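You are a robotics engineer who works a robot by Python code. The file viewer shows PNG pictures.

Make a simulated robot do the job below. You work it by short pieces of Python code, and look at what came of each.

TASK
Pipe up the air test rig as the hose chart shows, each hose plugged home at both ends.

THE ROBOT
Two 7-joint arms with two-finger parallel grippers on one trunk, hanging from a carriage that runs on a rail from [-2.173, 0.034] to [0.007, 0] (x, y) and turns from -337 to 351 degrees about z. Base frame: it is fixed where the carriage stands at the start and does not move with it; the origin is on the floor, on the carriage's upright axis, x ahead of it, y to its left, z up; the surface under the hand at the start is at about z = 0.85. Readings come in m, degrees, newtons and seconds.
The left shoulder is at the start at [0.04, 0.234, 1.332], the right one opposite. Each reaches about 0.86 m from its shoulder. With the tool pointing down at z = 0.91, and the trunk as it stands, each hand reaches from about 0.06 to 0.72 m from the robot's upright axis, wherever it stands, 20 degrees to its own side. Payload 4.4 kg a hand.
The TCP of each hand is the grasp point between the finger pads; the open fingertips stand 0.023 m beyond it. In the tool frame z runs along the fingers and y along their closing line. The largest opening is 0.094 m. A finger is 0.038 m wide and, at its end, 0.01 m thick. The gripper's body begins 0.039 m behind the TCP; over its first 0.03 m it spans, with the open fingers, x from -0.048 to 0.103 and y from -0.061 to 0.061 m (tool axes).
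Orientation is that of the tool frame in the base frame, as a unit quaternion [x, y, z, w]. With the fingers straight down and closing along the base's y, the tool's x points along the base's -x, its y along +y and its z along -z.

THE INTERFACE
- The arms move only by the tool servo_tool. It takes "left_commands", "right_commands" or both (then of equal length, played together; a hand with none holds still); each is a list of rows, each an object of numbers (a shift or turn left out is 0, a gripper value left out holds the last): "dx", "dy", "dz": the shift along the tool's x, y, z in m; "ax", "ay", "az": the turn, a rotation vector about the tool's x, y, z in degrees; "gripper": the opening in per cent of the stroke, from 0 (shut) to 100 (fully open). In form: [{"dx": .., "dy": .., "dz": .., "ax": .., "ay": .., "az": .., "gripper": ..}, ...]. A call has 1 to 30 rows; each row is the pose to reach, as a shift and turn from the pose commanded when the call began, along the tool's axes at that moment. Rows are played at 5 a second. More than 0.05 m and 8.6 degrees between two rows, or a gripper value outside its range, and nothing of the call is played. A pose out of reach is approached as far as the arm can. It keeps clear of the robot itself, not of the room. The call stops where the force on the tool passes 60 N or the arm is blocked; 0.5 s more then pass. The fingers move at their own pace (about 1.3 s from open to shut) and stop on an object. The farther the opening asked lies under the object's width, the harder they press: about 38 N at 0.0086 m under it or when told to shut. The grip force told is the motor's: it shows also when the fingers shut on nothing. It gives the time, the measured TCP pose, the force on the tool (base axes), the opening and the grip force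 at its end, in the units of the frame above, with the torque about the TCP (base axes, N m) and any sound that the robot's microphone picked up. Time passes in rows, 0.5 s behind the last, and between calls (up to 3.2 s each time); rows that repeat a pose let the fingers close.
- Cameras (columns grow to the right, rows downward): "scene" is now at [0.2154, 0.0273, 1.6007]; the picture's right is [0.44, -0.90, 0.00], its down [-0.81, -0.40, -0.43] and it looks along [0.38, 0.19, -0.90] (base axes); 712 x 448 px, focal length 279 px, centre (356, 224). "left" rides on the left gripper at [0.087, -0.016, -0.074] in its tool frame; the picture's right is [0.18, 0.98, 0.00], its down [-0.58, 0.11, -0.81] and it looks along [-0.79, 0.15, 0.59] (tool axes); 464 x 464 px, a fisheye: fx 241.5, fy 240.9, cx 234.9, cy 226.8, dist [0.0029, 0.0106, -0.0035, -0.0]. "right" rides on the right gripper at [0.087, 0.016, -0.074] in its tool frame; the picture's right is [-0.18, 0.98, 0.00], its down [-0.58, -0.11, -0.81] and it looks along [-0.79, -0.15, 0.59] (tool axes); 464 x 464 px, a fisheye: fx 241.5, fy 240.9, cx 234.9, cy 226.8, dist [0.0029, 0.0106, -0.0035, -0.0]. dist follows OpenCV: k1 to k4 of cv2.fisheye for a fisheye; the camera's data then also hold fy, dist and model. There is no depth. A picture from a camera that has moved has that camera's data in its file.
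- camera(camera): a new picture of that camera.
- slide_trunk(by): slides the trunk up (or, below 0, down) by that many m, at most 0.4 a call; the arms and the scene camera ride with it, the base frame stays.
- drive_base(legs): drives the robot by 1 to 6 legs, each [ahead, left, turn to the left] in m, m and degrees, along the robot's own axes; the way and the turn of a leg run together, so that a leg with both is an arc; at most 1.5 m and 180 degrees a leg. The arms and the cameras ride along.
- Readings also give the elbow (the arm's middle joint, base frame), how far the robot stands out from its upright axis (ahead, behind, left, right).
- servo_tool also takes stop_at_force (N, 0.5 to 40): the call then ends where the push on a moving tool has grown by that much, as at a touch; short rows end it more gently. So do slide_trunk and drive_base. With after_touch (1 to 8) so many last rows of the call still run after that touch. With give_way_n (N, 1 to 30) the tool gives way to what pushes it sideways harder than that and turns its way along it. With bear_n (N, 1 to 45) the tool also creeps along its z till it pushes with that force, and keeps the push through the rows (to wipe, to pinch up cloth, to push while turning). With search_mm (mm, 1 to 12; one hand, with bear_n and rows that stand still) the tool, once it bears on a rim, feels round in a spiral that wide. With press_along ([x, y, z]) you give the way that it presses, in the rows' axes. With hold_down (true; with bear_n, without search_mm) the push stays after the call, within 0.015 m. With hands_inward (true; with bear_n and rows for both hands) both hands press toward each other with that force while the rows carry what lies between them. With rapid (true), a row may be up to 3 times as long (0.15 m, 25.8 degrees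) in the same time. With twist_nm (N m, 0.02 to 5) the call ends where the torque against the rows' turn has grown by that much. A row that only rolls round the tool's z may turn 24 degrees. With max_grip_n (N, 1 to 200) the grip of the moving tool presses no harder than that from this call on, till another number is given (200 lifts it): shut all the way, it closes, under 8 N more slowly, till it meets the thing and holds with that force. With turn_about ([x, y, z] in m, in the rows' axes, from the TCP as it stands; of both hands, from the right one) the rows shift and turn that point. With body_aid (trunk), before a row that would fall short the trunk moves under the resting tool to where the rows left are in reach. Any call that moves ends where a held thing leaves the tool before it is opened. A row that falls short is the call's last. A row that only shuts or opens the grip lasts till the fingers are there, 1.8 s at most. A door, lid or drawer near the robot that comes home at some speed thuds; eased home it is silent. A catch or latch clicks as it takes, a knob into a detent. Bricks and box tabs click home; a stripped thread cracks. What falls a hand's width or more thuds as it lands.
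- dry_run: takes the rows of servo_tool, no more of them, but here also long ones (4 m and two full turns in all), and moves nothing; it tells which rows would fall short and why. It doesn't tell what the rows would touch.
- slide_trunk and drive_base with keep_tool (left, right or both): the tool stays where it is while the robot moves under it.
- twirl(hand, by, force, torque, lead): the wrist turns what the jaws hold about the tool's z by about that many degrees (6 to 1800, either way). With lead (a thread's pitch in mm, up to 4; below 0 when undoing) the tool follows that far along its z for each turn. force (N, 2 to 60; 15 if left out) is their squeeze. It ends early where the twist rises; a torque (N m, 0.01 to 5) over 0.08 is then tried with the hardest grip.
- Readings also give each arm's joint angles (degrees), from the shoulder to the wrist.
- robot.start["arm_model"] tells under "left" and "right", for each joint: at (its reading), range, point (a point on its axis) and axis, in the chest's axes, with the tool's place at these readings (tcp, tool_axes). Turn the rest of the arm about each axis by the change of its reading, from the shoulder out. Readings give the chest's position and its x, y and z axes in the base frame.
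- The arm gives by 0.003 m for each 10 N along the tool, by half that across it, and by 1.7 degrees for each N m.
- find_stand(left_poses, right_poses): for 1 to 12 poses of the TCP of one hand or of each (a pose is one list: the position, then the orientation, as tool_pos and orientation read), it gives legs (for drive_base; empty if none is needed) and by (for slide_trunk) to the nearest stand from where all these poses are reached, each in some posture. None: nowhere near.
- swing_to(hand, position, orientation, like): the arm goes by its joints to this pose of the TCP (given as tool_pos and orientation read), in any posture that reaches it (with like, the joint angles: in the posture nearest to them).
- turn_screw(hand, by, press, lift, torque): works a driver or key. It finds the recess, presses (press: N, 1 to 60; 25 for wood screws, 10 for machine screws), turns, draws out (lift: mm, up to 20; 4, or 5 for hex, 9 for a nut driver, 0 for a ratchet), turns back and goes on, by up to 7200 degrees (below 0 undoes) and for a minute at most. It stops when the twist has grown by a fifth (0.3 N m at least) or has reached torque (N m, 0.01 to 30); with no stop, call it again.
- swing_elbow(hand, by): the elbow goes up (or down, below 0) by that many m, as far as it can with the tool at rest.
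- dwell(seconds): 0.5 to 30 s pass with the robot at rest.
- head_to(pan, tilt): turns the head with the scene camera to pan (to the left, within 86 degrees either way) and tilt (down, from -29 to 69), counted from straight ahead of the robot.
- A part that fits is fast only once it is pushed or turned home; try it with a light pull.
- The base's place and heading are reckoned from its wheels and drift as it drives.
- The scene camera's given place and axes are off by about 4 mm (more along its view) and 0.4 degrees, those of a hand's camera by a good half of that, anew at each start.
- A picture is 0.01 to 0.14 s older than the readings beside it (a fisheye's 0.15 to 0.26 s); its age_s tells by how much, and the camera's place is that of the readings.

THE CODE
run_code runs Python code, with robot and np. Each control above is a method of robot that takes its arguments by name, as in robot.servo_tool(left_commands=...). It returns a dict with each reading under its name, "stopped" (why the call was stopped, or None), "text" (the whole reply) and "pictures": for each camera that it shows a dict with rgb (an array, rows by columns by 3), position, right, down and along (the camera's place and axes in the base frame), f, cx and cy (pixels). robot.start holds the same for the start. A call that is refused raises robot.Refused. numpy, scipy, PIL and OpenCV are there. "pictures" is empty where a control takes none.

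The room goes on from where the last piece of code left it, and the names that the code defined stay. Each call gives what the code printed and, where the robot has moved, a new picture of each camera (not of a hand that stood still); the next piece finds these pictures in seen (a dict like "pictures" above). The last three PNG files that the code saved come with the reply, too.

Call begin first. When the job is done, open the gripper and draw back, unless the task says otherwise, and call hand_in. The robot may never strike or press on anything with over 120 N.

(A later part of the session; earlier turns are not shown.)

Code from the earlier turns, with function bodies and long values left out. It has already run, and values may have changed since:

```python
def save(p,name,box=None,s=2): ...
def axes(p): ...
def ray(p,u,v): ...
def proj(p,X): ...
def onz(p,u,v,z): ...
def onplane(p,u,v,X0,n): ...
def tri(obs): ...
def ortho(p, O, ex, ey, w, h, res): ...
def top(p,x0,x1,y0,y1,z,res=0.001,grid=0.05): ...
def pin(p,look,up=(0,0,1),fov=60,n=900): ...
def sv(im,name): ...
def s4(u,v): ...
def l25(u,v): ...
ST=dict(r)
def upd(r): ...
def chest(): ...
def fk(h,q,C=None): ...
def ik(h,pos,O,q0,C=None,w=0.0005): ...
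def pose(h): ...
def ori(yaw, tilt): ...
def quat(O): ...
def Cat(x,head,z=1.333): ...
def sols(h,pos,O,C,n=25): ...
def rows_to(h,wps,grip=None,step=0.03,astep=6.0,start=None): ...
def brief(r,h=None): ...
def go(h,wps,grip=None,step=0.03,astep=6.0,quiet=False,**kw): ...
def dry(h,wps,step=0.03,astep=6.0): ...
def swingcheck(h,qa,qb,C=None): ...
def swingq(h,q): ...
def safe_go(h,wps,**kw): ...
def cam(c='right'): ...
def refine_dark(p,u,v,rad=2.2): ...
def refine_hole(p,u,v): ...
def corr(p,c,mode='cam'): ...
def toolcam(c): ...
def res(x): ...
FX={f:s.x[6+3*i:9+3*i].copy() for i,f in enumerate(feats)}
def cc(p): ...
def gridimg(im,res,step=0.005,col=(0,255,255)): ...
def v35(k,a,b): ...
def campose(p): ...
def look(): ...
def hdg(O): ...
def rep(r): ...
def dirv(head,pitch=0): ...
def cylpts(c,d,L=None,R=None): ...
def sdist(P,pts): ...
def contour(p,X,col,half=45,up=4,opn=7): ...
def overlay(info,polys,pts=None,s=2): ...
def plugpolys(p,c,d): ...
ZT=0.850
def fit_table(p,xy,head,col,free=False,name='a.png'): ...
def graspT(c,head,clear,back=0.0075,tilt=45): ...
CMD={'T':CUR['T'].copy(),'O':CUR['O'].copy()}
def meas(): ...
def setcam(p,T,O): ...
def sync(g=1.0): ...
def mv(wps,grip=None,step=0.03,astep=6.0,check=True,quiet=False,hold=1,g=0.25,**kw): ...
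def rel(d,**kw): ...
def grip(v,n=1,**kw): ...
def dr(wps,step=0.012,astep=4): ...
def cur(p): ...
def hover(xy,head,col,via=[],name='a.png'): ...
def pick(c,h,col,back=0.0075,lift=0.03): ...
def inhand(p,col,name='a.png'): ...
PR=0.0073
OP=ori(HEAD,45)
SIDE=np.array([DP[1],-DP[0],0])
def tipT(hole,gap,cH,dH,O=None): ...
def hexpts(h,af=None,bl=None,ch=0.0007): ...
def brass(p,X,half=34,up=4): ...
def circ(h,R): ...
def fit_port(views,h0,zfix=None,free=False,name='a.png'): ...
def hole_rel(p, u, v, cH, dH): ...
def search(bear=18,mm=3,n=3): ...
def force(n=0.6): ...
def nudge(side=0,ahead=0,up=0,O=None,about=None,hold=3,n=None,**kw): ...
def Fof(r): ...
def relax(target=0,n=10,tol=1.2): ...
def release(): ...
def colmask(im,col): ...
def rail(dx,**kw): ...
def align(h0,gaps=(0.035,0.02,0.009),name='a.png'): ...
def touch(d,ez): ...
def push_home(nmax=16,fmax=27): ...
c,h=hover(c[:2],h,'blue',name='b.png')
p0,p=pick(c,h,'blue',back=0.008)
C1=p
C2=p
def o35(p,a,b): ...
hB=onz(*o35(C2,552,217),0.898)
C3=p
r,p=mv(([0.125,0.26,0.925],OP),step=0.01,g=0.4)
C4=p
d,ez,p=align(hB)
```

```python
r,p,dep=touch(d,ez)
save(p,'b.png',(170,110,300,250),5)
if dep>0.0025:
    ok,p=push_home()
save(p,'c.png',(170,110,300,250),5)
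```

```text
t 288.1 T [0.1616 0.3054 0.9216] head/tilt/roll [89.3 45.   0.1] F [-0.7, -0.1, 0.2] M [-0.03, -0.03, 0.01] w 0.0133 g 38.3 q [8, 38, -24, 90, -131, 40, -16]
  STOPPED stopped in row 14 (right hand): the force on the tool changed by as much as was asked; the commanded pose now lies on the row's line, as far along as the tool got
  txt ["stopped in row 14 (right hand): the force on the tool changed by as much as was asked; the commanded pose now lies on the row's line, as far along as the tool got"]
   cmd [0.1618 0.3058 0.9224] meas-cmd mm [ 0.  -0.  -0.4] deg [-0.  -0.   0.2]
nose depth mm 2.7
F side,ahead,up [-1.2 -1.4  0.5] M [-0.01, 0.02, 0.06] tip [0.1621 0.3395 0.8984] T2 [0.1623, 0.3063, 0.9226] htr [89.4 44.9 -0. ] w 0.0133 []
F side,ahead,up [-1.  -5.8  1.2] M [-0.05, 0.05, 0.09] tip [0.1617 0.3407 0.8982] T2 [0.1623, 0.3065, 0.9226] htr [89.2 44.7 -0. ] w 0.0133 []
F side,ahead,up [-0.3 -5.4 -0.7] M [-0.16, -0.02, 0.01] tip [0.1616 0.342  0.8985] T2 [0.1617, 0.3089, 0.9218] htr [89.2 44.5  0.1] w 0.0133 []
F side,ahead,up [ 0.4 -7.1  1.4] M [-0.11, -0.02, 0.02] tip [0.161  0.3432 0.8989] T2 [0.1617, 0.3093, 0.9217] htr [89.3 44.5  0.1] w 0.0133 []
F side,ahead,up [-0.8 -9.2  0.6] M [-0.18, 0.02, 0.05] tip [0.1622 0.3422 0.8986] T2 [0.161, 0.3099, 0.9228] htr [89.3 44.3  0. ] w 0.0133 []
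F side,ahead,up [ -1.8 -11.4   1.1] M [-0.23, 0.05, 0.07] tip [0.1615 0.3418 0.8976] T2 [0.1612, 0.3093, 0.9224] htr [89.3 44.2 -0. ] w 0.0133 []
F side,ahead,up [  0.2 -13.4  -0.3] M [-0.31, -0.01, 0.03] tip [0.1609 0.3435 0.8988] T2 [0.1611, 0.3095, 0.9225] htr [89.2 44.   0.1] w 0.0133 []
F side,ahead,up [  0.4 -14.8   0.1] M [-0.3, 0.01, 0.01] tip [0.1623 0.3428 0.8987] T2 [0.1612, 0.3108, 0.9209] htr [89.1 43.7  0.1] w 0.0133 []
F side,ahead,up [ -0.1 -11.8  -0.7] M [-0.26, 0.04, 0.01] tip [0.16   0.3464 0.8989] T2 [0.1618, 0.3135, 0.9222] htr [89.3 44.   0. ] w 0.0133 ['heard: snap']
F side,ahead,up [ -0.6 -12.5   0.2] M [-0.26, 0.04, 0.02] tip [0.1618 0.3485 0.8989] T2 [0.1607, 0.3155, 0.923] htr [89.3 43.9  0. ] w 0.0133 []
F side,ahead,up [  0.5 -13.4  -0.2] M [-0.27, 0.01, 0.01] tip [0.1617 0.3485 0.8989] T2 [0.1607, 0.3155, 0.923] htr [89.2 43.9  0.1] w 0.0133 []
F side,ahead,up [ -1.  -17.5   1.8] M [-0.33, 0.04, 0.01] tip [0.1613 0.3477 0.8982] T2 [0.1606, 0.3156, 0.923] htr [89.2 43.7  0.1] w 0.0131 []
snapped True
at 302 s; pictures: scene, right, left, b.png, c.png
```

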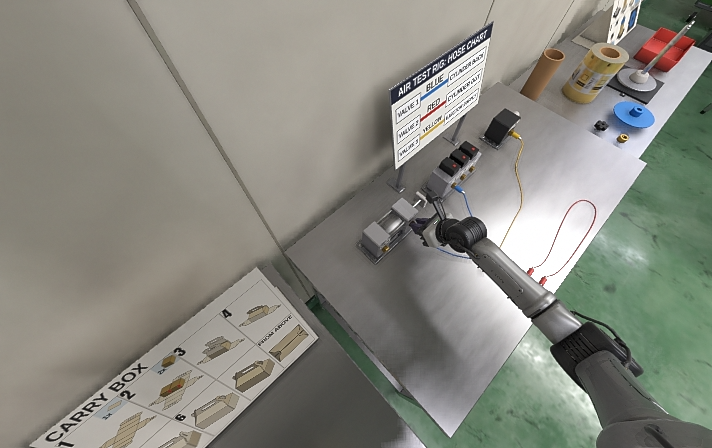

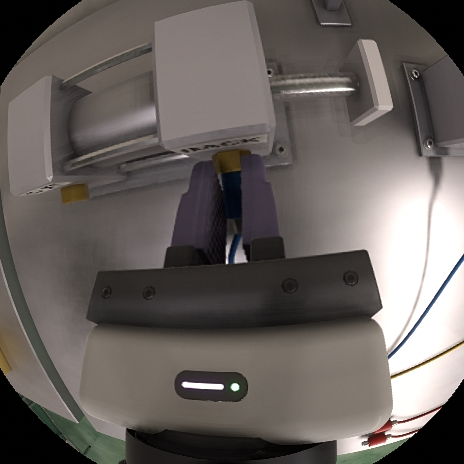

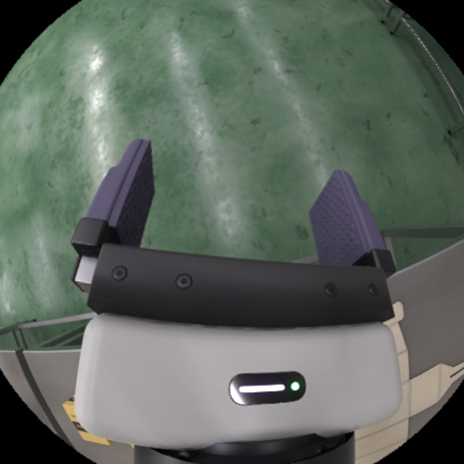

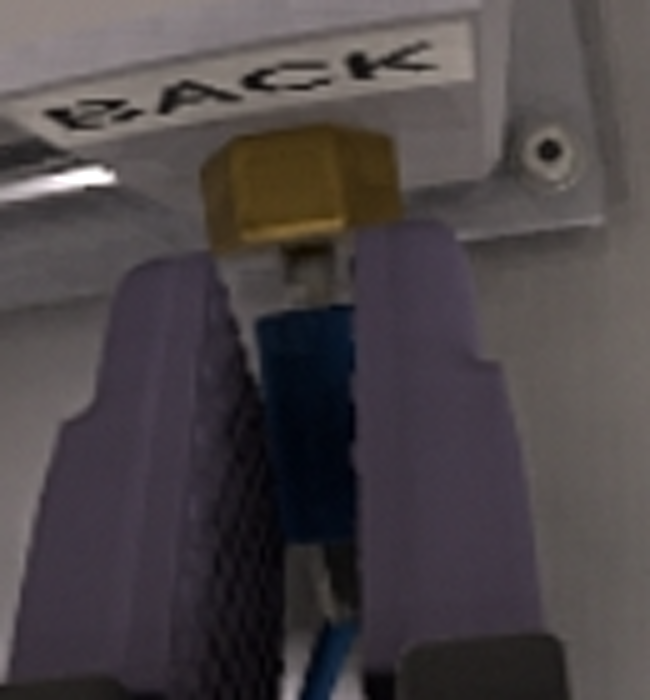

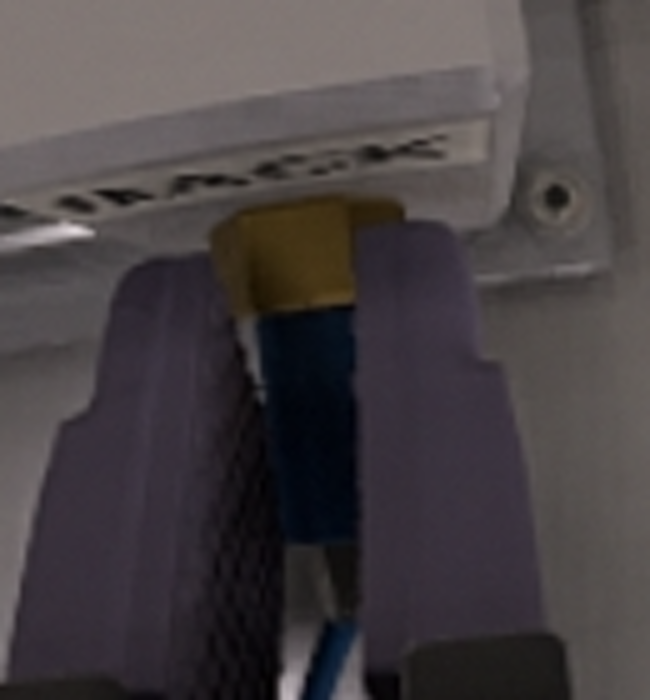

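```python
r,p=relax(3,n=8)
r,p=release()
save(p,'c.png',(140,40,330,250),5)
r,p=mv(([0.12,0.16,1.0],ori(130,45)))
r,p=rail(0.2)
S=cam('scene'); sv(top(S,0.0,0.8,-0.08,0.4,0.853,0.0006),'b.png')
```

```text
F side,ahead,up [  0.8 -10.9  -0.6] M [-0.22, -0.04, -0.07] tip [0.1614 0.3472 0.8991] T2 [0.1605, 0.3155, 0.9229] htr [89.2 44.   0.1] w 0.0131 []
F side,ahead,up [ 0.8 -5.9 -0.5] M [-0.17, -0.02, 0.01] tip [0.1612 0.3485 0.8989] T2 [0.1605, 0.3154, 0.9227] htr [89.3 44.4  0.1] w 0.0131 []
F side,ahead,up [ 0.1 -1.4 -5.6] M [-0.16, -0.01, 0.01] tip [0.1615 0.3474 0.8985] T2 [0.1606, 0.3153, 0.9228] htr [89.2 44.5 -0. ] w 0.0131 []
F side,ahead,up [ 2.1  1.4 -5. ] M [-0.09, -0.06, -0.06] tip [0.1603 0.3481 0.8995] T2 [0.1605, 0.3152, 0.9228] htr [89.1 44.9  0.1] w 0.0131 []
F side,ahead,up [-1.6  0.5  1.7] M [0.04, 0.07, 0.01] tip [0.1615 0.3482 0.899 ] T2 [0.1607, 0.3151, 0.9226] htr [89.2 45.1 -0.1] w 0.0131 []
F side,ahead,up [-0.2  3.3 -0.2] M [0.05, 0.03, -0.02] tip [0.1615 0.3482 0.899 ] T2 [0.1606, 0.3151, 0.9226] htr [89.2 45.1 -0. ] w 0.0131 []
F side,ahead,up [-0.1  0.6  0.4] M [0.02, -0.02, -0.02] tip [0.1603 0.3475 0.899 ] T2 [0.1606, 0.3152, 0.9227] htr [89.2 44.9 -0. ] w 0.0132 []
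t 314.0 T [0.1606 0.3131 0.9207] head/tilt/roll [89.3 44.9  0.1] F [-0.1, 1.3, -0.3] M [-0.03, -0.01, -0.02] w 0.0303 g 0.1 q [10, 37, -24, 89, -131, 40, -16]
  txt ['left_mean force: [-0.14, 0.0, -0.02]', 'right_mean force: [0.48, 0.7, -0.16]']
t 317.2 T [0.1582 0.269  0.9558] head/tilt/roll [89.2 44.9  0.1] F [0.2, -0.9, -0.3] M [0.0, 0.0, -0.01] w 0.0303 g 0.1 q [2, 43, -20, 100, -131, 42, -11]
   cmd [0.159  0.2691 0.9564] meas-cmd mm [-0.8  1.  -0.1] deg [ 0. -0. -0.]
t 319.1 T [0.1194 0.1603 1.0002] head/tilt/roll [130.1  45.1   0.2] F [0.8, -1.1, 0.1] M [-0.03, 0.01, 0.01] w 0.0303 g 0.0 q [-7, 65, -20, 108, -81, 46, -66]
   cmd [0.12   0.1601 1.0002] meas-cmd mm [-0.1  0.4  0.6] deg [ 0.2 -0.1  0.1]
base [-0.1695, 0.0028, 60.1] None
t 321.1 T [0.3234 0.1578 1.0006] head/tilt/roll [130.   45.1   0.2] F [0.4, -1.5, 0.7] M [0.0, -0.01, 0.01] w 0.0303 g 0.1 q [-7, 65, -20, 108, -81, 46, -66]
at 321 s; pictures: scene, right, left, c.png, b.png
```

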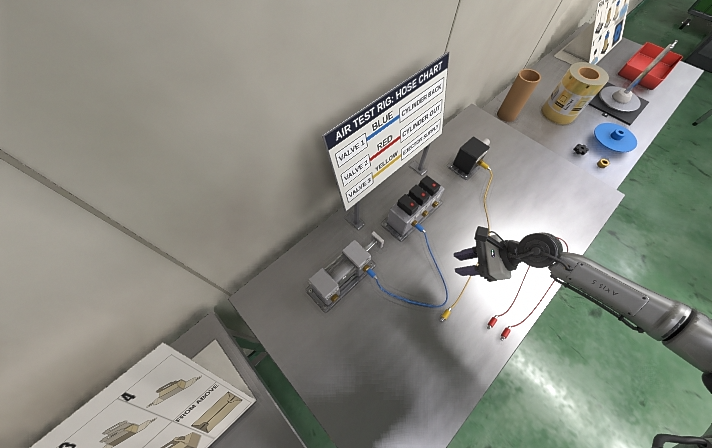

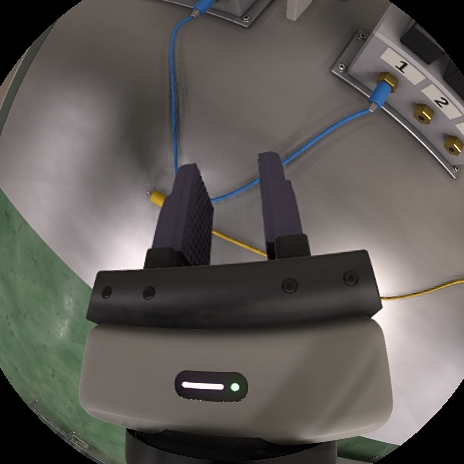

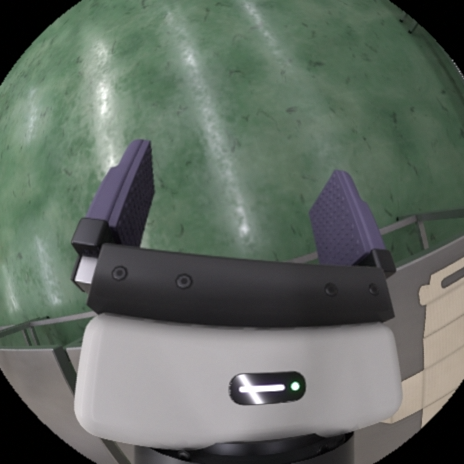

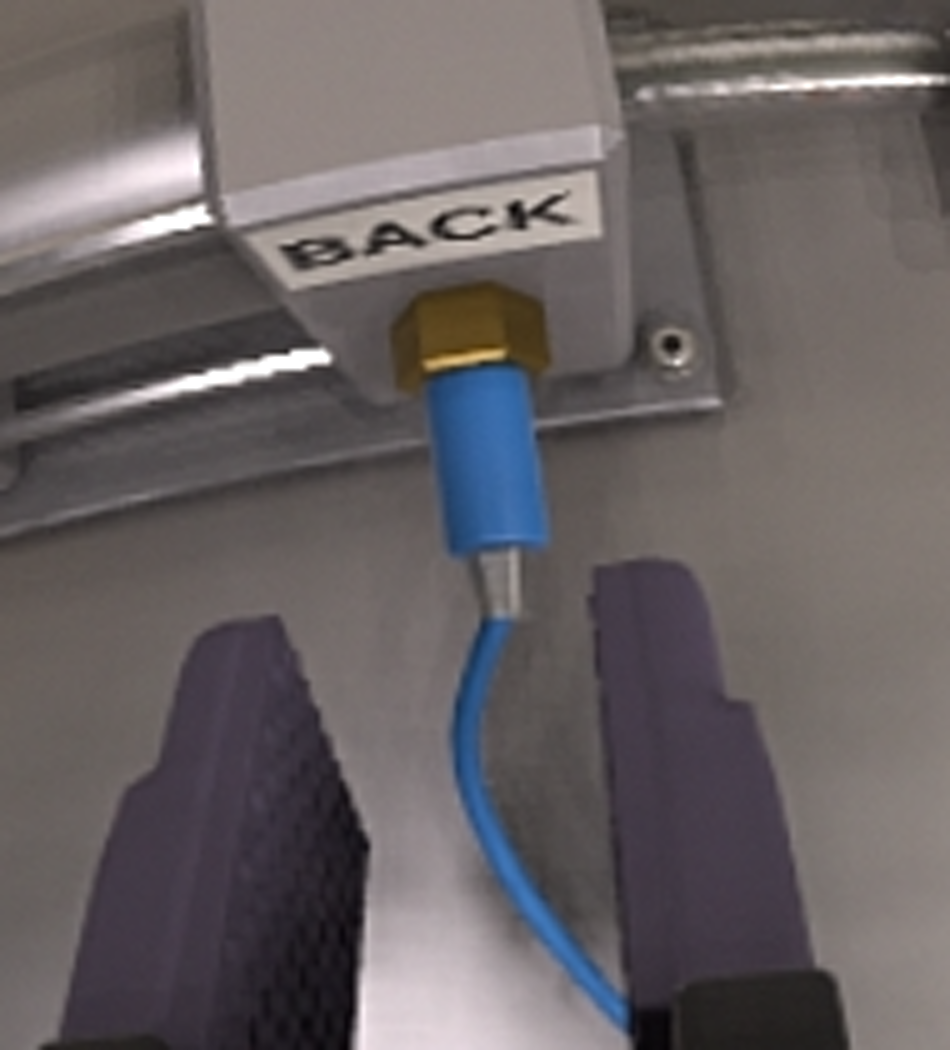

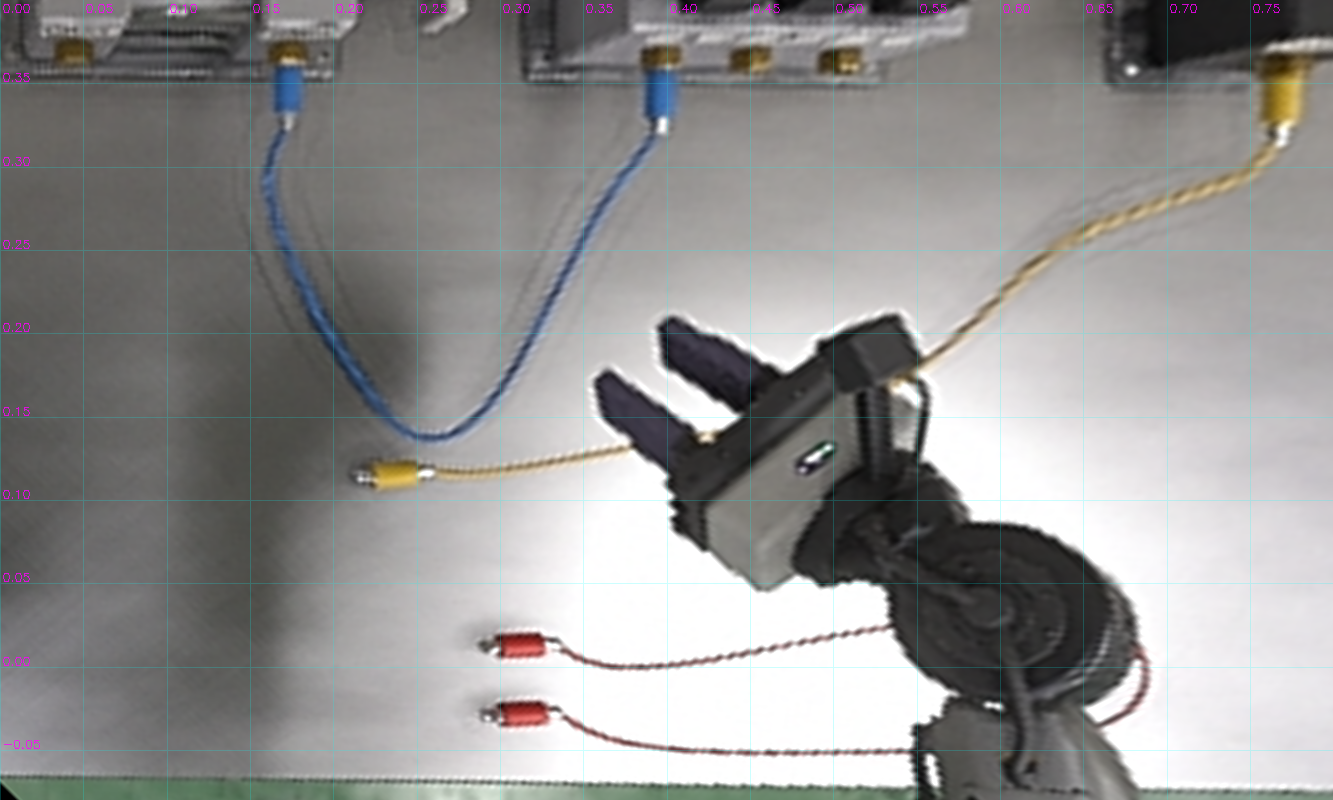

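```python
T,O=graspT(np.array([0.236,0.103,0]),183,0.035)
r,p=mv((T,O),grip=25,g=0.4)
r=upd(robot.dwell(seconds=1.0)); print(r['right_gripper_width']); p=look()
c,h=fit_table(cur(p),[0.236,0.103],183,'yellow',False,'a.png')
sv(top(cur(p),0.19,0.33,0.06,0.17,0.853,0.00015,0.01),'b.png')
```

```text
t 323.2 T [0.2453 0.1053 0.9138] head/tilt/roll [183.1  45.2   0.2] F [-0.3, 0.0, 0.9] M [0.0, -0.03, 0.04] w 0.0231 g 0.1 q [4, 55, -37, 97, -86, 78, -108]
   cmd [0.246  0.104  0.9144] meas-cmd mm [-0.9  1.  -0.9] deg [0.1 0.2 0.2]
0.0231
plug yellow [0.2353 0.1027 0.8573] head 180.8 [] med res 0.51
at 324 s; pictures: scene, right, a.png, b.png
```

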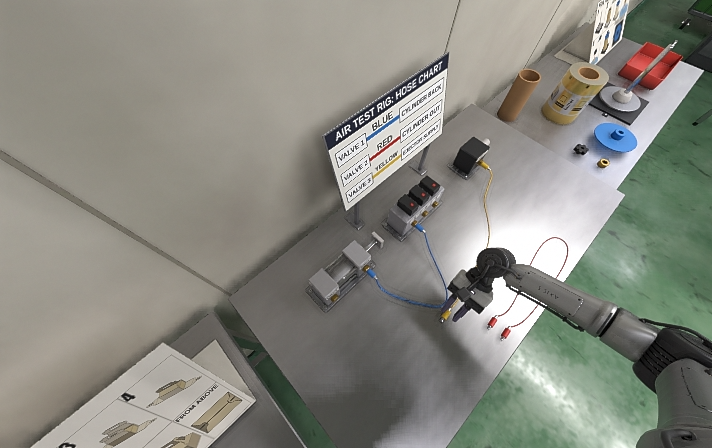

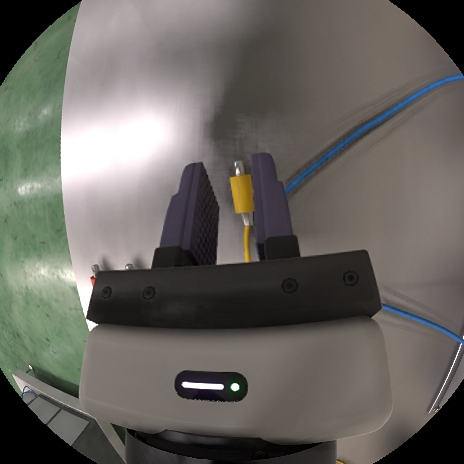

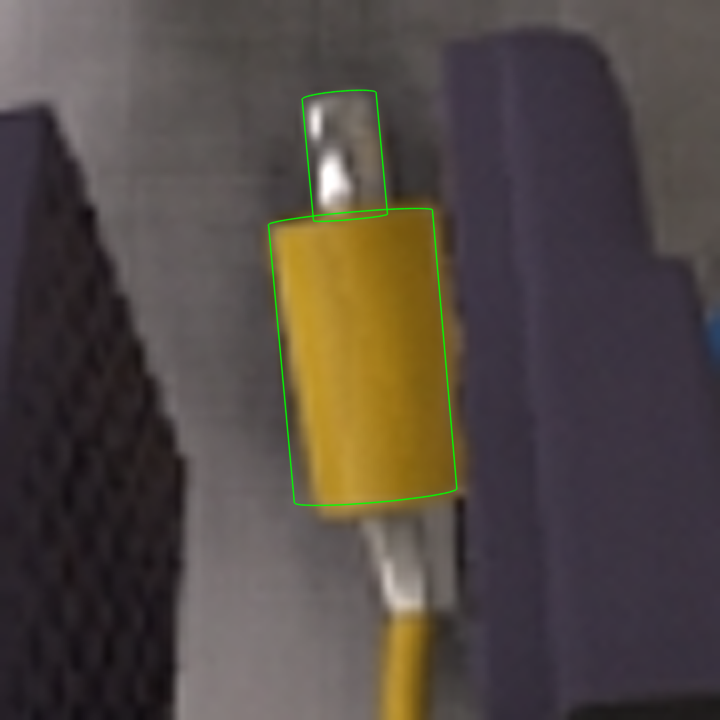

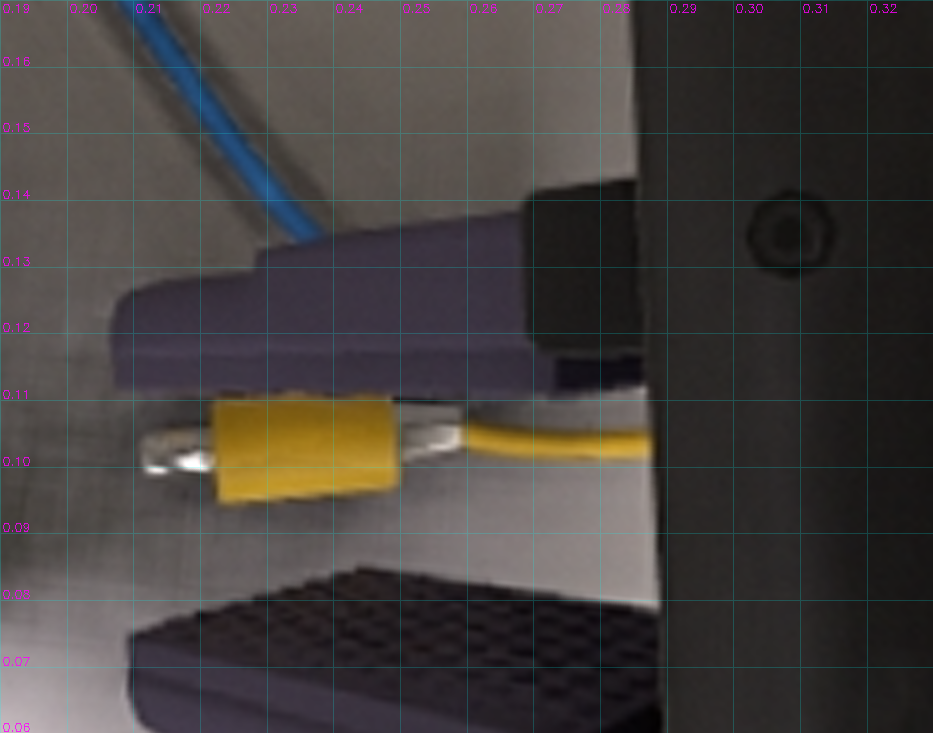

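```python
c=np.array([0.236,0.1022,ZT+PR]); h=185.3
T,O=graspT(c,h,0.018,0.008); r,p=mv((T,O),step=0.01)
c2,h2=fit_table(cur(p),c[:2],h,'yellow',False,'b.png')
T,O=graspT(c,h,0.006,0.008); r,p=mv((T,O),step=0.003,stop_at_force=3,hold=0,g=0.1)
r,p=rel([0,0,-0.011],step=0.0007,stop_at_force=3,hold=0)
low=(CMD['T']+CMD['O']@np.array([-0.019,0,0.023]))[2]; print('lowest corner z',low)
save(p,'a.png',(160,120,330,270),6)
```

```text
t 325.1 T [0.2455 0.1029 0.8965] head/tilt/roll [185.   44.8  -0.3] F [-0.4, 0.7, 0.1] M [-0.01, 0.02, -0.04] w 0.0231 g 0.0 q [5, 53, -39, 94, -87, 79, -110]
   cmd [0.2466 0.1031 0.8974] meas-cmd mm [-0.8 -0.5 -1.2] deg [-0.3 -0.2 -0.3]
plug yellow [0.2369 0.104  0.8573] head 189.0 [] med res 0.94
t 326.4 T [0.2472 0.1041 0.8854] head/tilt/roll [185.   44.7  -0.4] F [-0.5, -0.2, 0.4] M [0.02, 0.0, 0.01] w 0.0231 g 0.0 q [6, 52, -39, 92, -88, 79, -112]
   cmd [0.2469 0.1032 0.8857] meas-cmd mm [ 0.8  0.4 -0.3] deg [-0.3 -0.2 -0.3]
t 329.4 T [0.2479 0.1045 0.8796] head/tilt/roll [185.1  44.7  -0.3] F [-0.7, 0.3, 1.0] M [0.0, -0.02, -0.01] w 0.0231 g 0.0 q [6, 52, -40, 91, -88, 79, -112]
  STOPPED stopped in row 13 (right hand): the force on the tool changed by as much as was asked; the commanded pose now lies on the row's line, as far along as the tool got
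  txt ["stopped in row 13 (right hand): the force on the tool changed by as much as was asked; the commanded pose now lies on the row's line, as far along as the tool got"]
   cmd [0.2469 0.1032 0.879 ] meas-cmd mm [0.8 0.9 0. ] deg [-0.2 -0.2 -0.2]
lowest corner z 0.8493200443287057
at 329 s; pictures: scene, right, b.png, a.png
```

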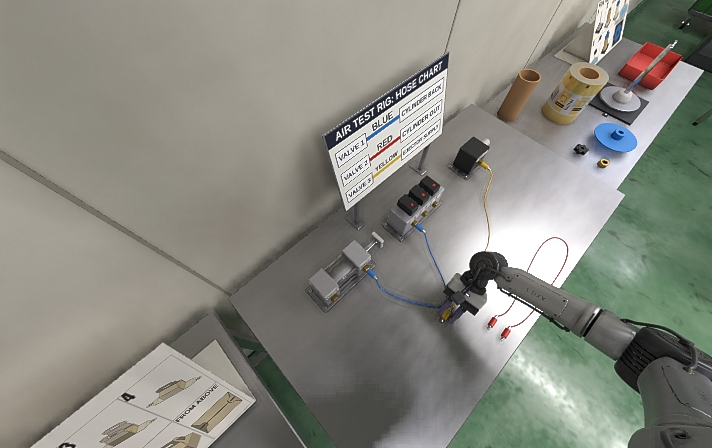

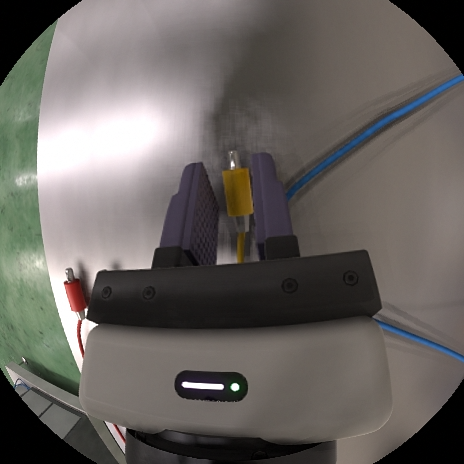

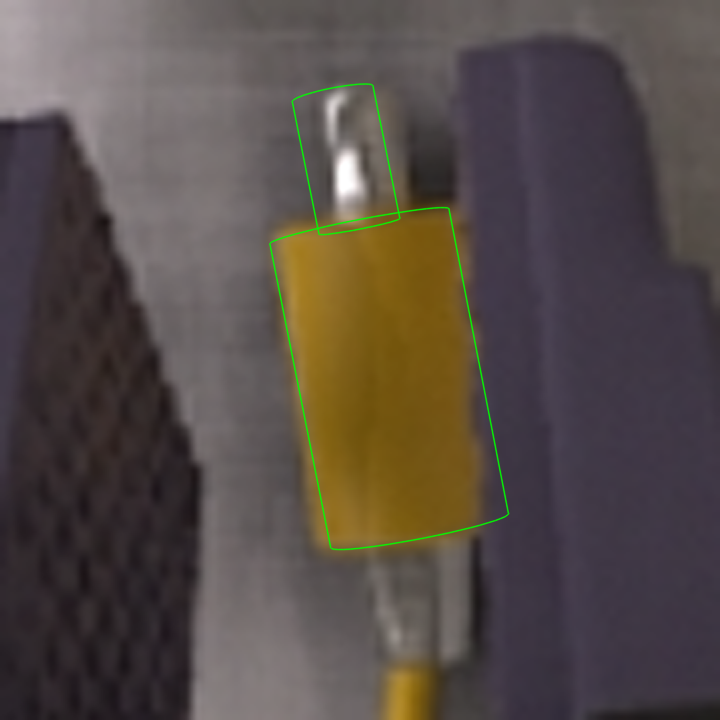

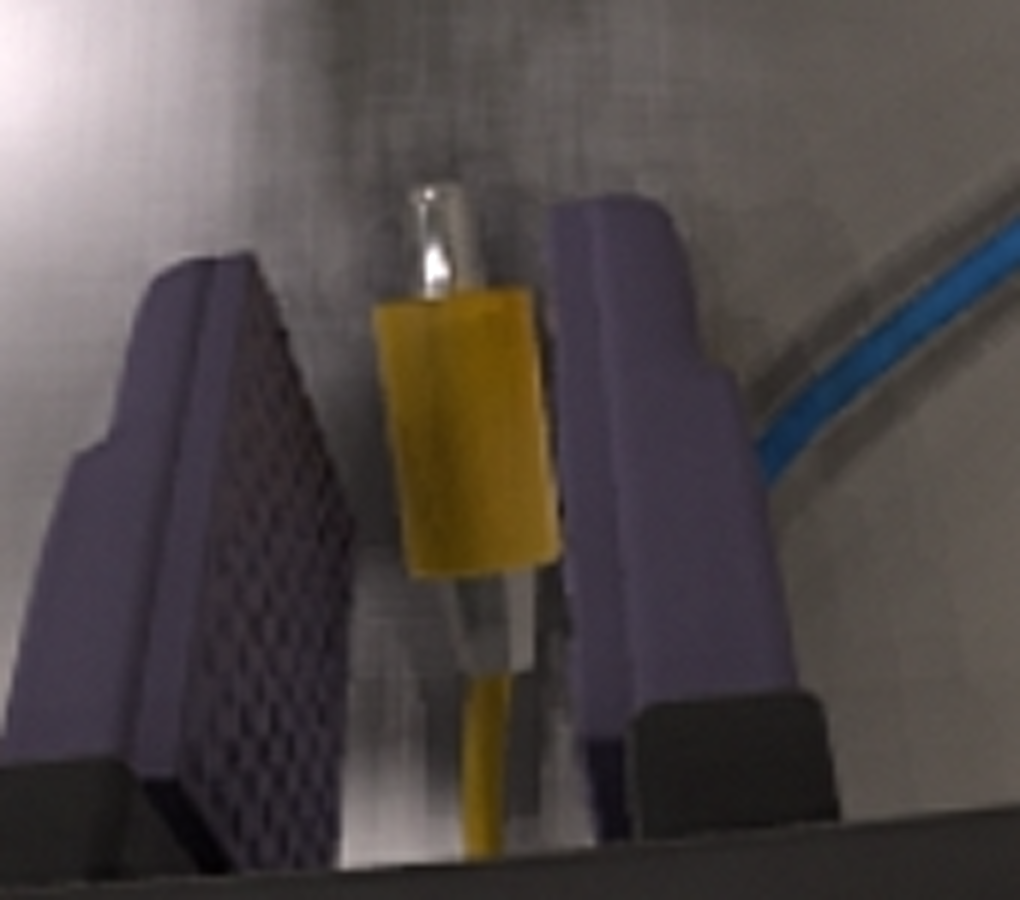

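```python
r,p=rel([0,0,0.0008],g=0.1,quiet=True)
r,p0=grip(0,3); assert 0.012<r['right_gripper_width']<0.0145
r,p=rel([0,0,0.03],step=0.006)
cH,dH=inhand(p0,'yellow',None)
cH,dH=inhand(p,'yellow')
r,p=mv([([0.29,0.12,0.97],ori(160,45)),([0.37,0.17,0.99],ori(120,45)),([0.45,0.23,0.97],ori(95,45))],step=0.012,astep=4)
S=cam('scene'); sv(top(S,0.0,0.8,-0.08,0.4,0.853,0.0006),'b.png')
```

```text
t 331.1 T [0.2474 0.1059 0.8811] head/tilt/roll [185.   45.1   0.1] F [-0.4, 0.3, 0.2] M [-0.02, 0.02, 0.0] w 0.0135 g 38.0 q [6, 52, -39, 91, -88, 79, -113]
  txt ['left_mean force: [0.07, 0.31, -0.23]', 'right_mean force: [0.1, 0.28, 0.17]']
t 332.6 T [0.2477 0.105  0.9082] head/tilt/roll [185.   45.1   0.2] F [0.9, 0.1, -0.3] M [0.01, -0.01, 0.02] w 0.0135 g 38.2 q [5, 54, -38, 96, -86, 79, -109]
   cmd [0.2473 0.1036 0.9097] meas-cmd mm [ 1.3  0.8 -0.9] deg [ 0.2  0.2 -0.3]
in hand: along,side mm,yaw [ 1.19  1.13 -1.44] centre [-0.0083  0.0011  0.0245]
in hand: along,side mm,yaw [ 1.25  1.14 -1.73] centre [-0.0082  0.0011  0.0246]
t 338.4 T [0.4474 0.2294 0.9716] head/tilt/roll [94.9 45.2 -0. ] F [0.2, 0.1, -0.2] M [-0.03, 0.02, -0.02] w 0.0135 g 37.6 q [8, 57, -27, 90, -98, 35, -36]
   cmd [0.4495 0.23   0.9705] meas-cmd mm [-2.  -0.   1.8] deg [ 0.2  0.1 -0.1]
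at 338 s; pictures: scene, right, a.png, b.png
```

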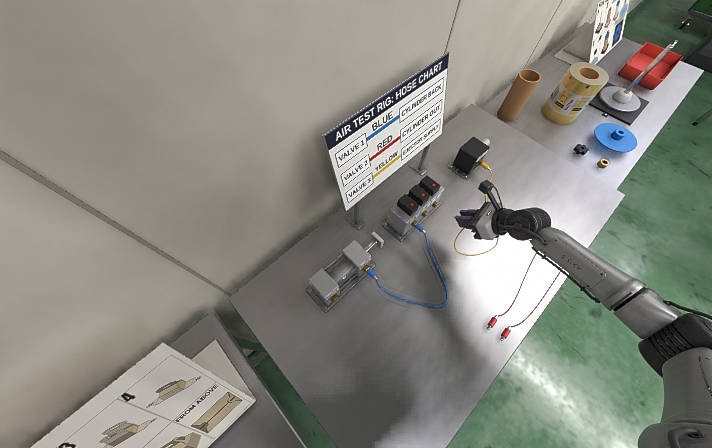

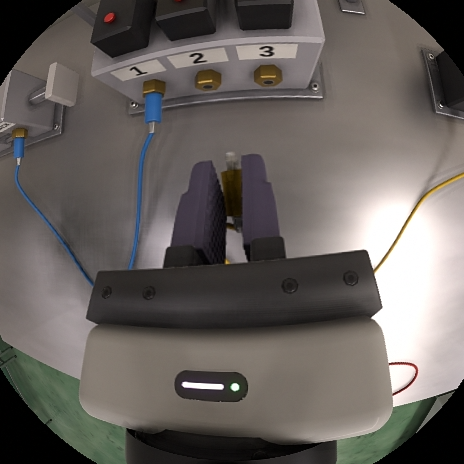

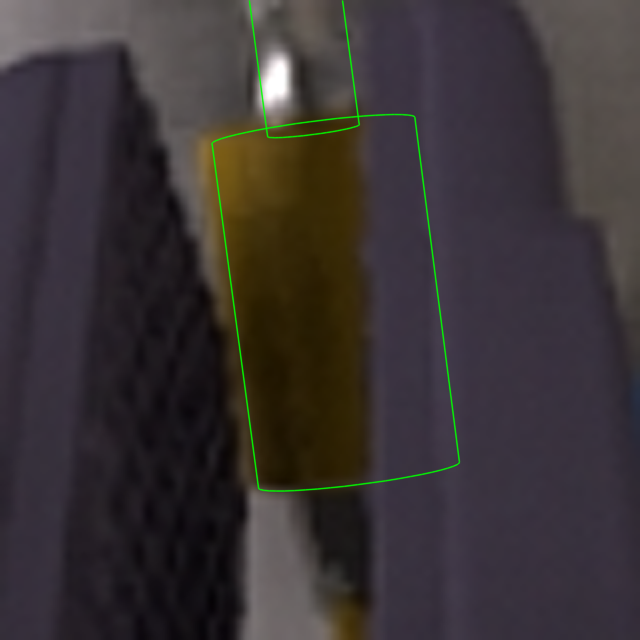

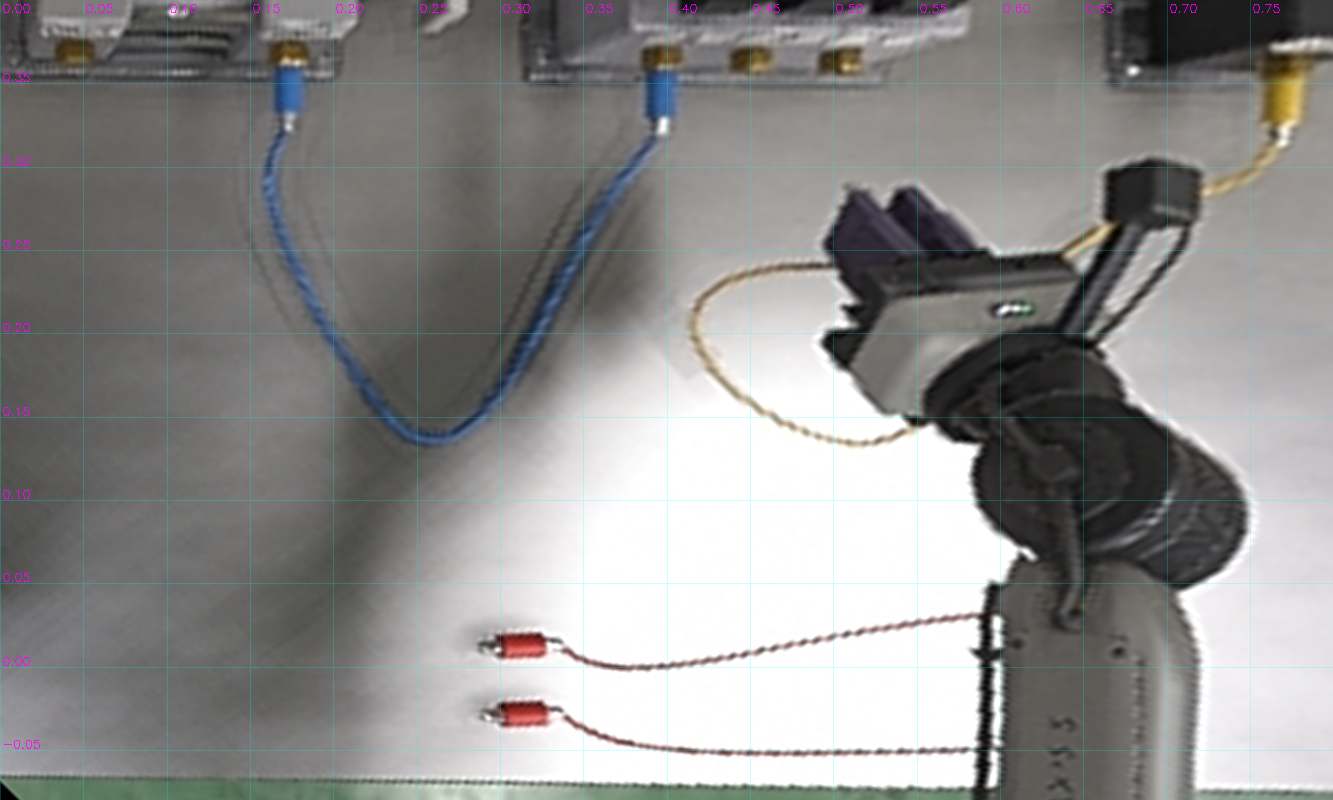

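```python
cH[1]=0.0004
r,p=mv([([0.52,0.17,1.10],ori(95,45)),([0.54,0.08,1.08],ori(100,45))],step=0.012)
S=cam('scene'); sv(top(S,0.2,0.85,-0.08,0.4,0.853,0.0008),'a.png')
r,p=mv([([0.53,0.09,0.95],ori(100,45)),([0.472,0.24,0.93],OP)],step=0.012)
S=cam('scene'); sv(top(S,0.2,0.85,-0.08,0.4,0.853,0.0008),'b.png')
```

```text
t 343.2 T [0.5387 0.0798 1.0805] head/tilt/roll [100.   44.9  -0. ] F [-0.1, -0.4, 0.7] M [0.0, 0.01, -0.01] w 0.0135 g 38.2 q [-30, 75, 14, 90, -61, 46, -67]
   cmd [0.5397 0.0799 1.0802] meas-cmd mm [-1.2 -0.4  0.6] deg [-0.  -0.1 -0.1]
t 348.9 T [0.4711 0.2394 0.9303] head/tilt/roll [89.2 44.9 -0.1] F [-0.4, 0.1, -0.5] M [0.01, 0.01, -0.02] w 0.0135 g 38.0 q [12, 52, -29, 80, -100, 32, -36]
   cmd [0.4718 0.2399 0.9303] meas-cmd mm [-0.8 -0.6  1.3] deg [-0.1  0.1  0. ]
at 349 s; pictures: scene, right, a.png, b.png
```

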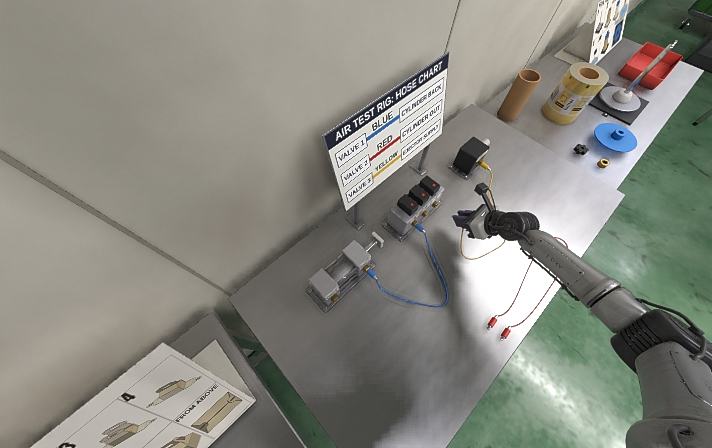

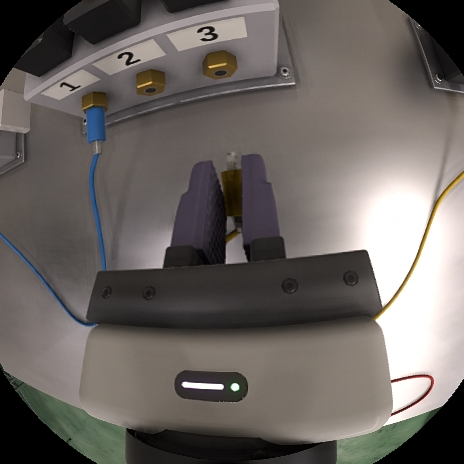

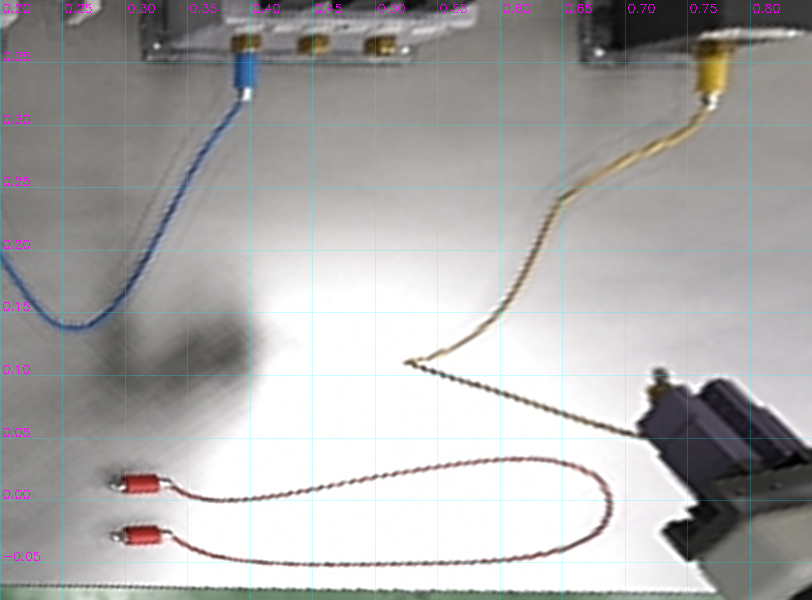

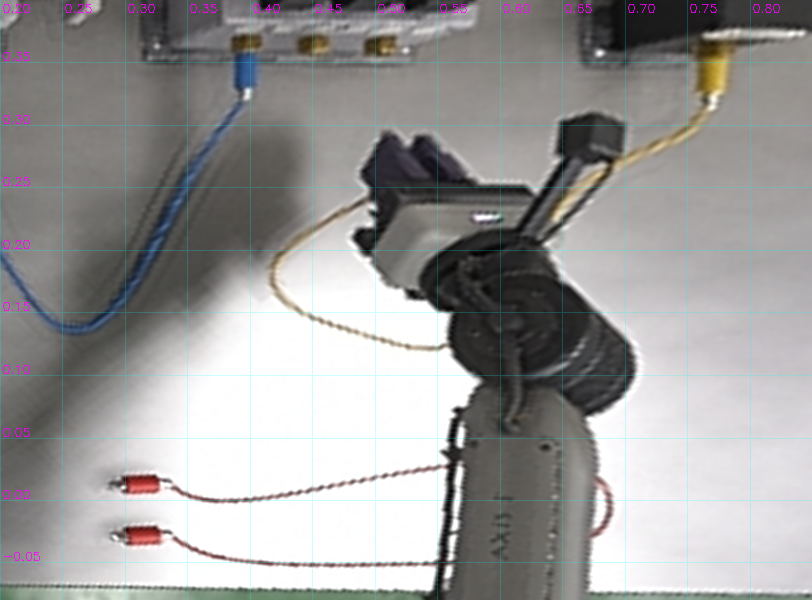

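```python
inhand(p,'yellow','b.png')
d,ez,p=align(FX['P3'])
save(p,'c.png',(150,70,330,250),5)
```

```text
in hand: along,side mm,yaw [ 1.17  0.97 -0.22] centre [-0.0083  0.001   0.0245]
port [0.471  0.3318 0.898 ] [] med res 0.43
  hole from tip: side -0.6 ahead 34.9, z err -0.7 htr [89.2 44.9 -0.1] q [  15.   49.  -30.   76. -101.   33.  -37.]
port [0.471  0.3335 0.898 ] [] med res 0.55
  hole from tip: side -0.6 ahead 21.2, z err -0.4 htr [89.2 44.9 -0. ] q [  18.   47.  -31.   74. -102.   34.  -37.]
port [0.4705 0.3323 0.898 ] [] med res 0.48
  hole from tip: side 1.3 ahead 7.2, z err -0.2 htr [89.2 44.9 -0.1] q [  19.   46.  -32.   73. -104.   34.  -36.]
port [0.4704 0.3336 0.8945] [] med res 0.86
at 353 s; pictures: scene, right, b.png, a.png, c.png
```

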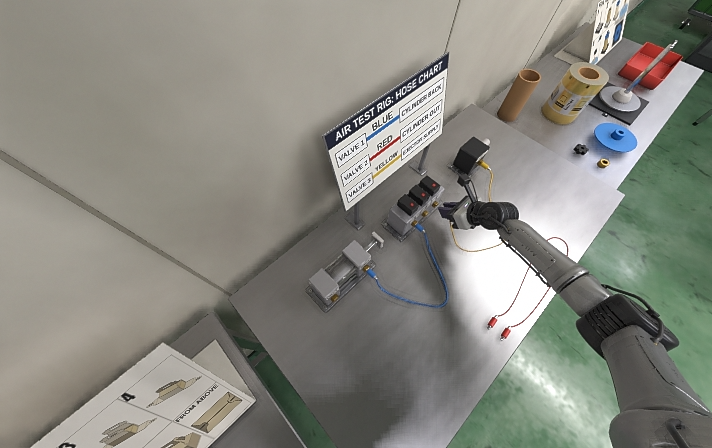

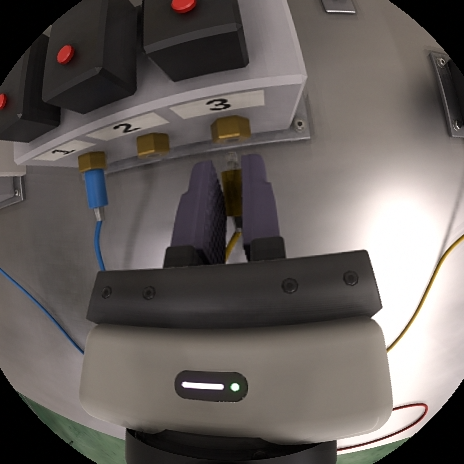

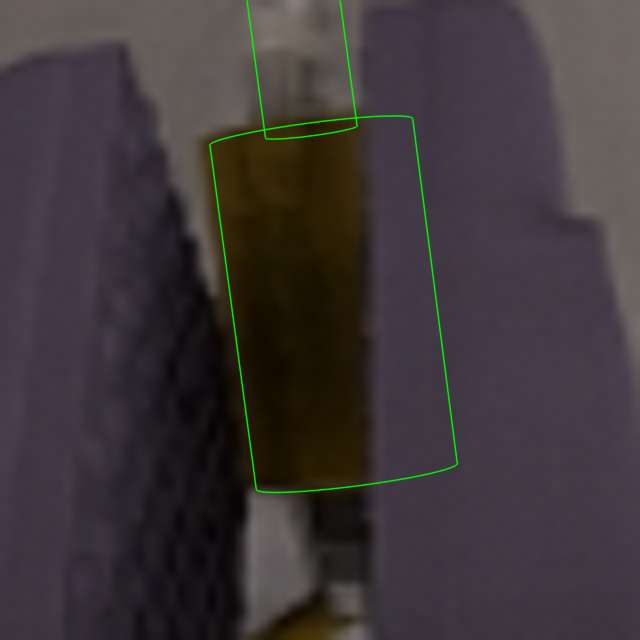

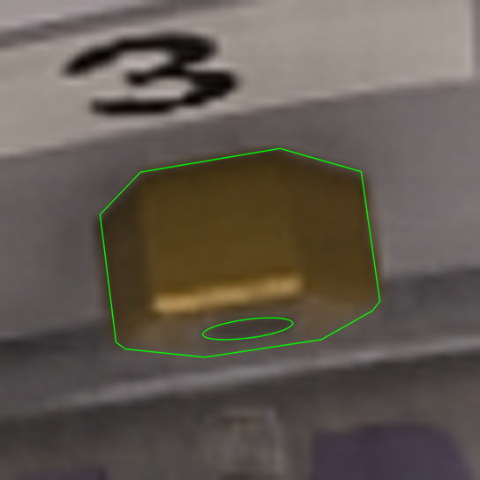

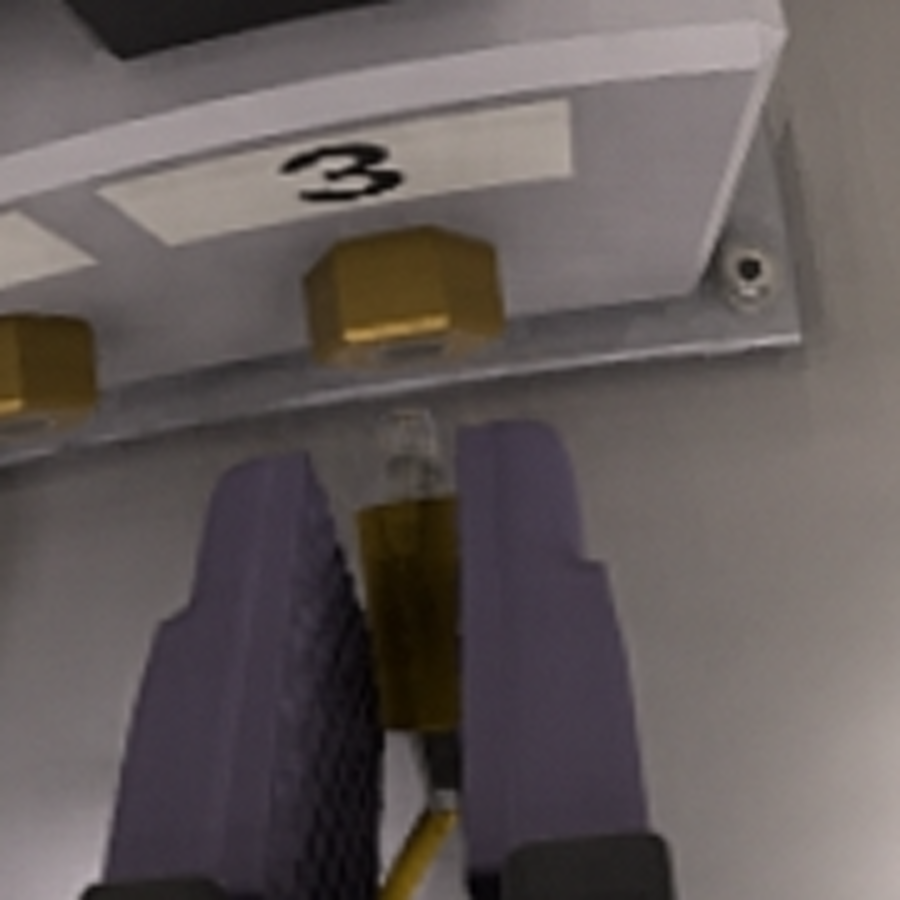

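```python
d=d-SIDE*0.0003
r,p,dep=touch(d,ez)
save(p,'b.png',(170,110,300,250),5)
if dep>0.002:
    ok,p=push_home()
save(p,'c.png',(170,110,300,250),5)
```

```text
t 356.2 T [0.4715 0.2983 0.921 ] head/tilt/roll [89.2 44.7 -0.1] F [0.4, -1.9, -1.3] M [-0.08, -0.01, 0.0] w 0.0135 g 37.8 q [21, 45, -32, 72, -104, 35, -36]
  STOPPED stopped in row 11 (right hand): the force on the tool changed by as much as was asked; the commanded pose now lies on the row's line, as far along as the tool got
  txt ["stopped in row 11 (right hand): the force on the tool changed by as much as was asked; the commanded pose now lies on the row's line, as far along as the tool got"]
   cmd [0.471  0.298  0.9213] meas-cmd mm [ 0.8 -0.   0.1] deg [-0.4  0.   0.1]
nose depth mm 0.4
at 356 s; pictures: scene, right, b.png, c.png
```

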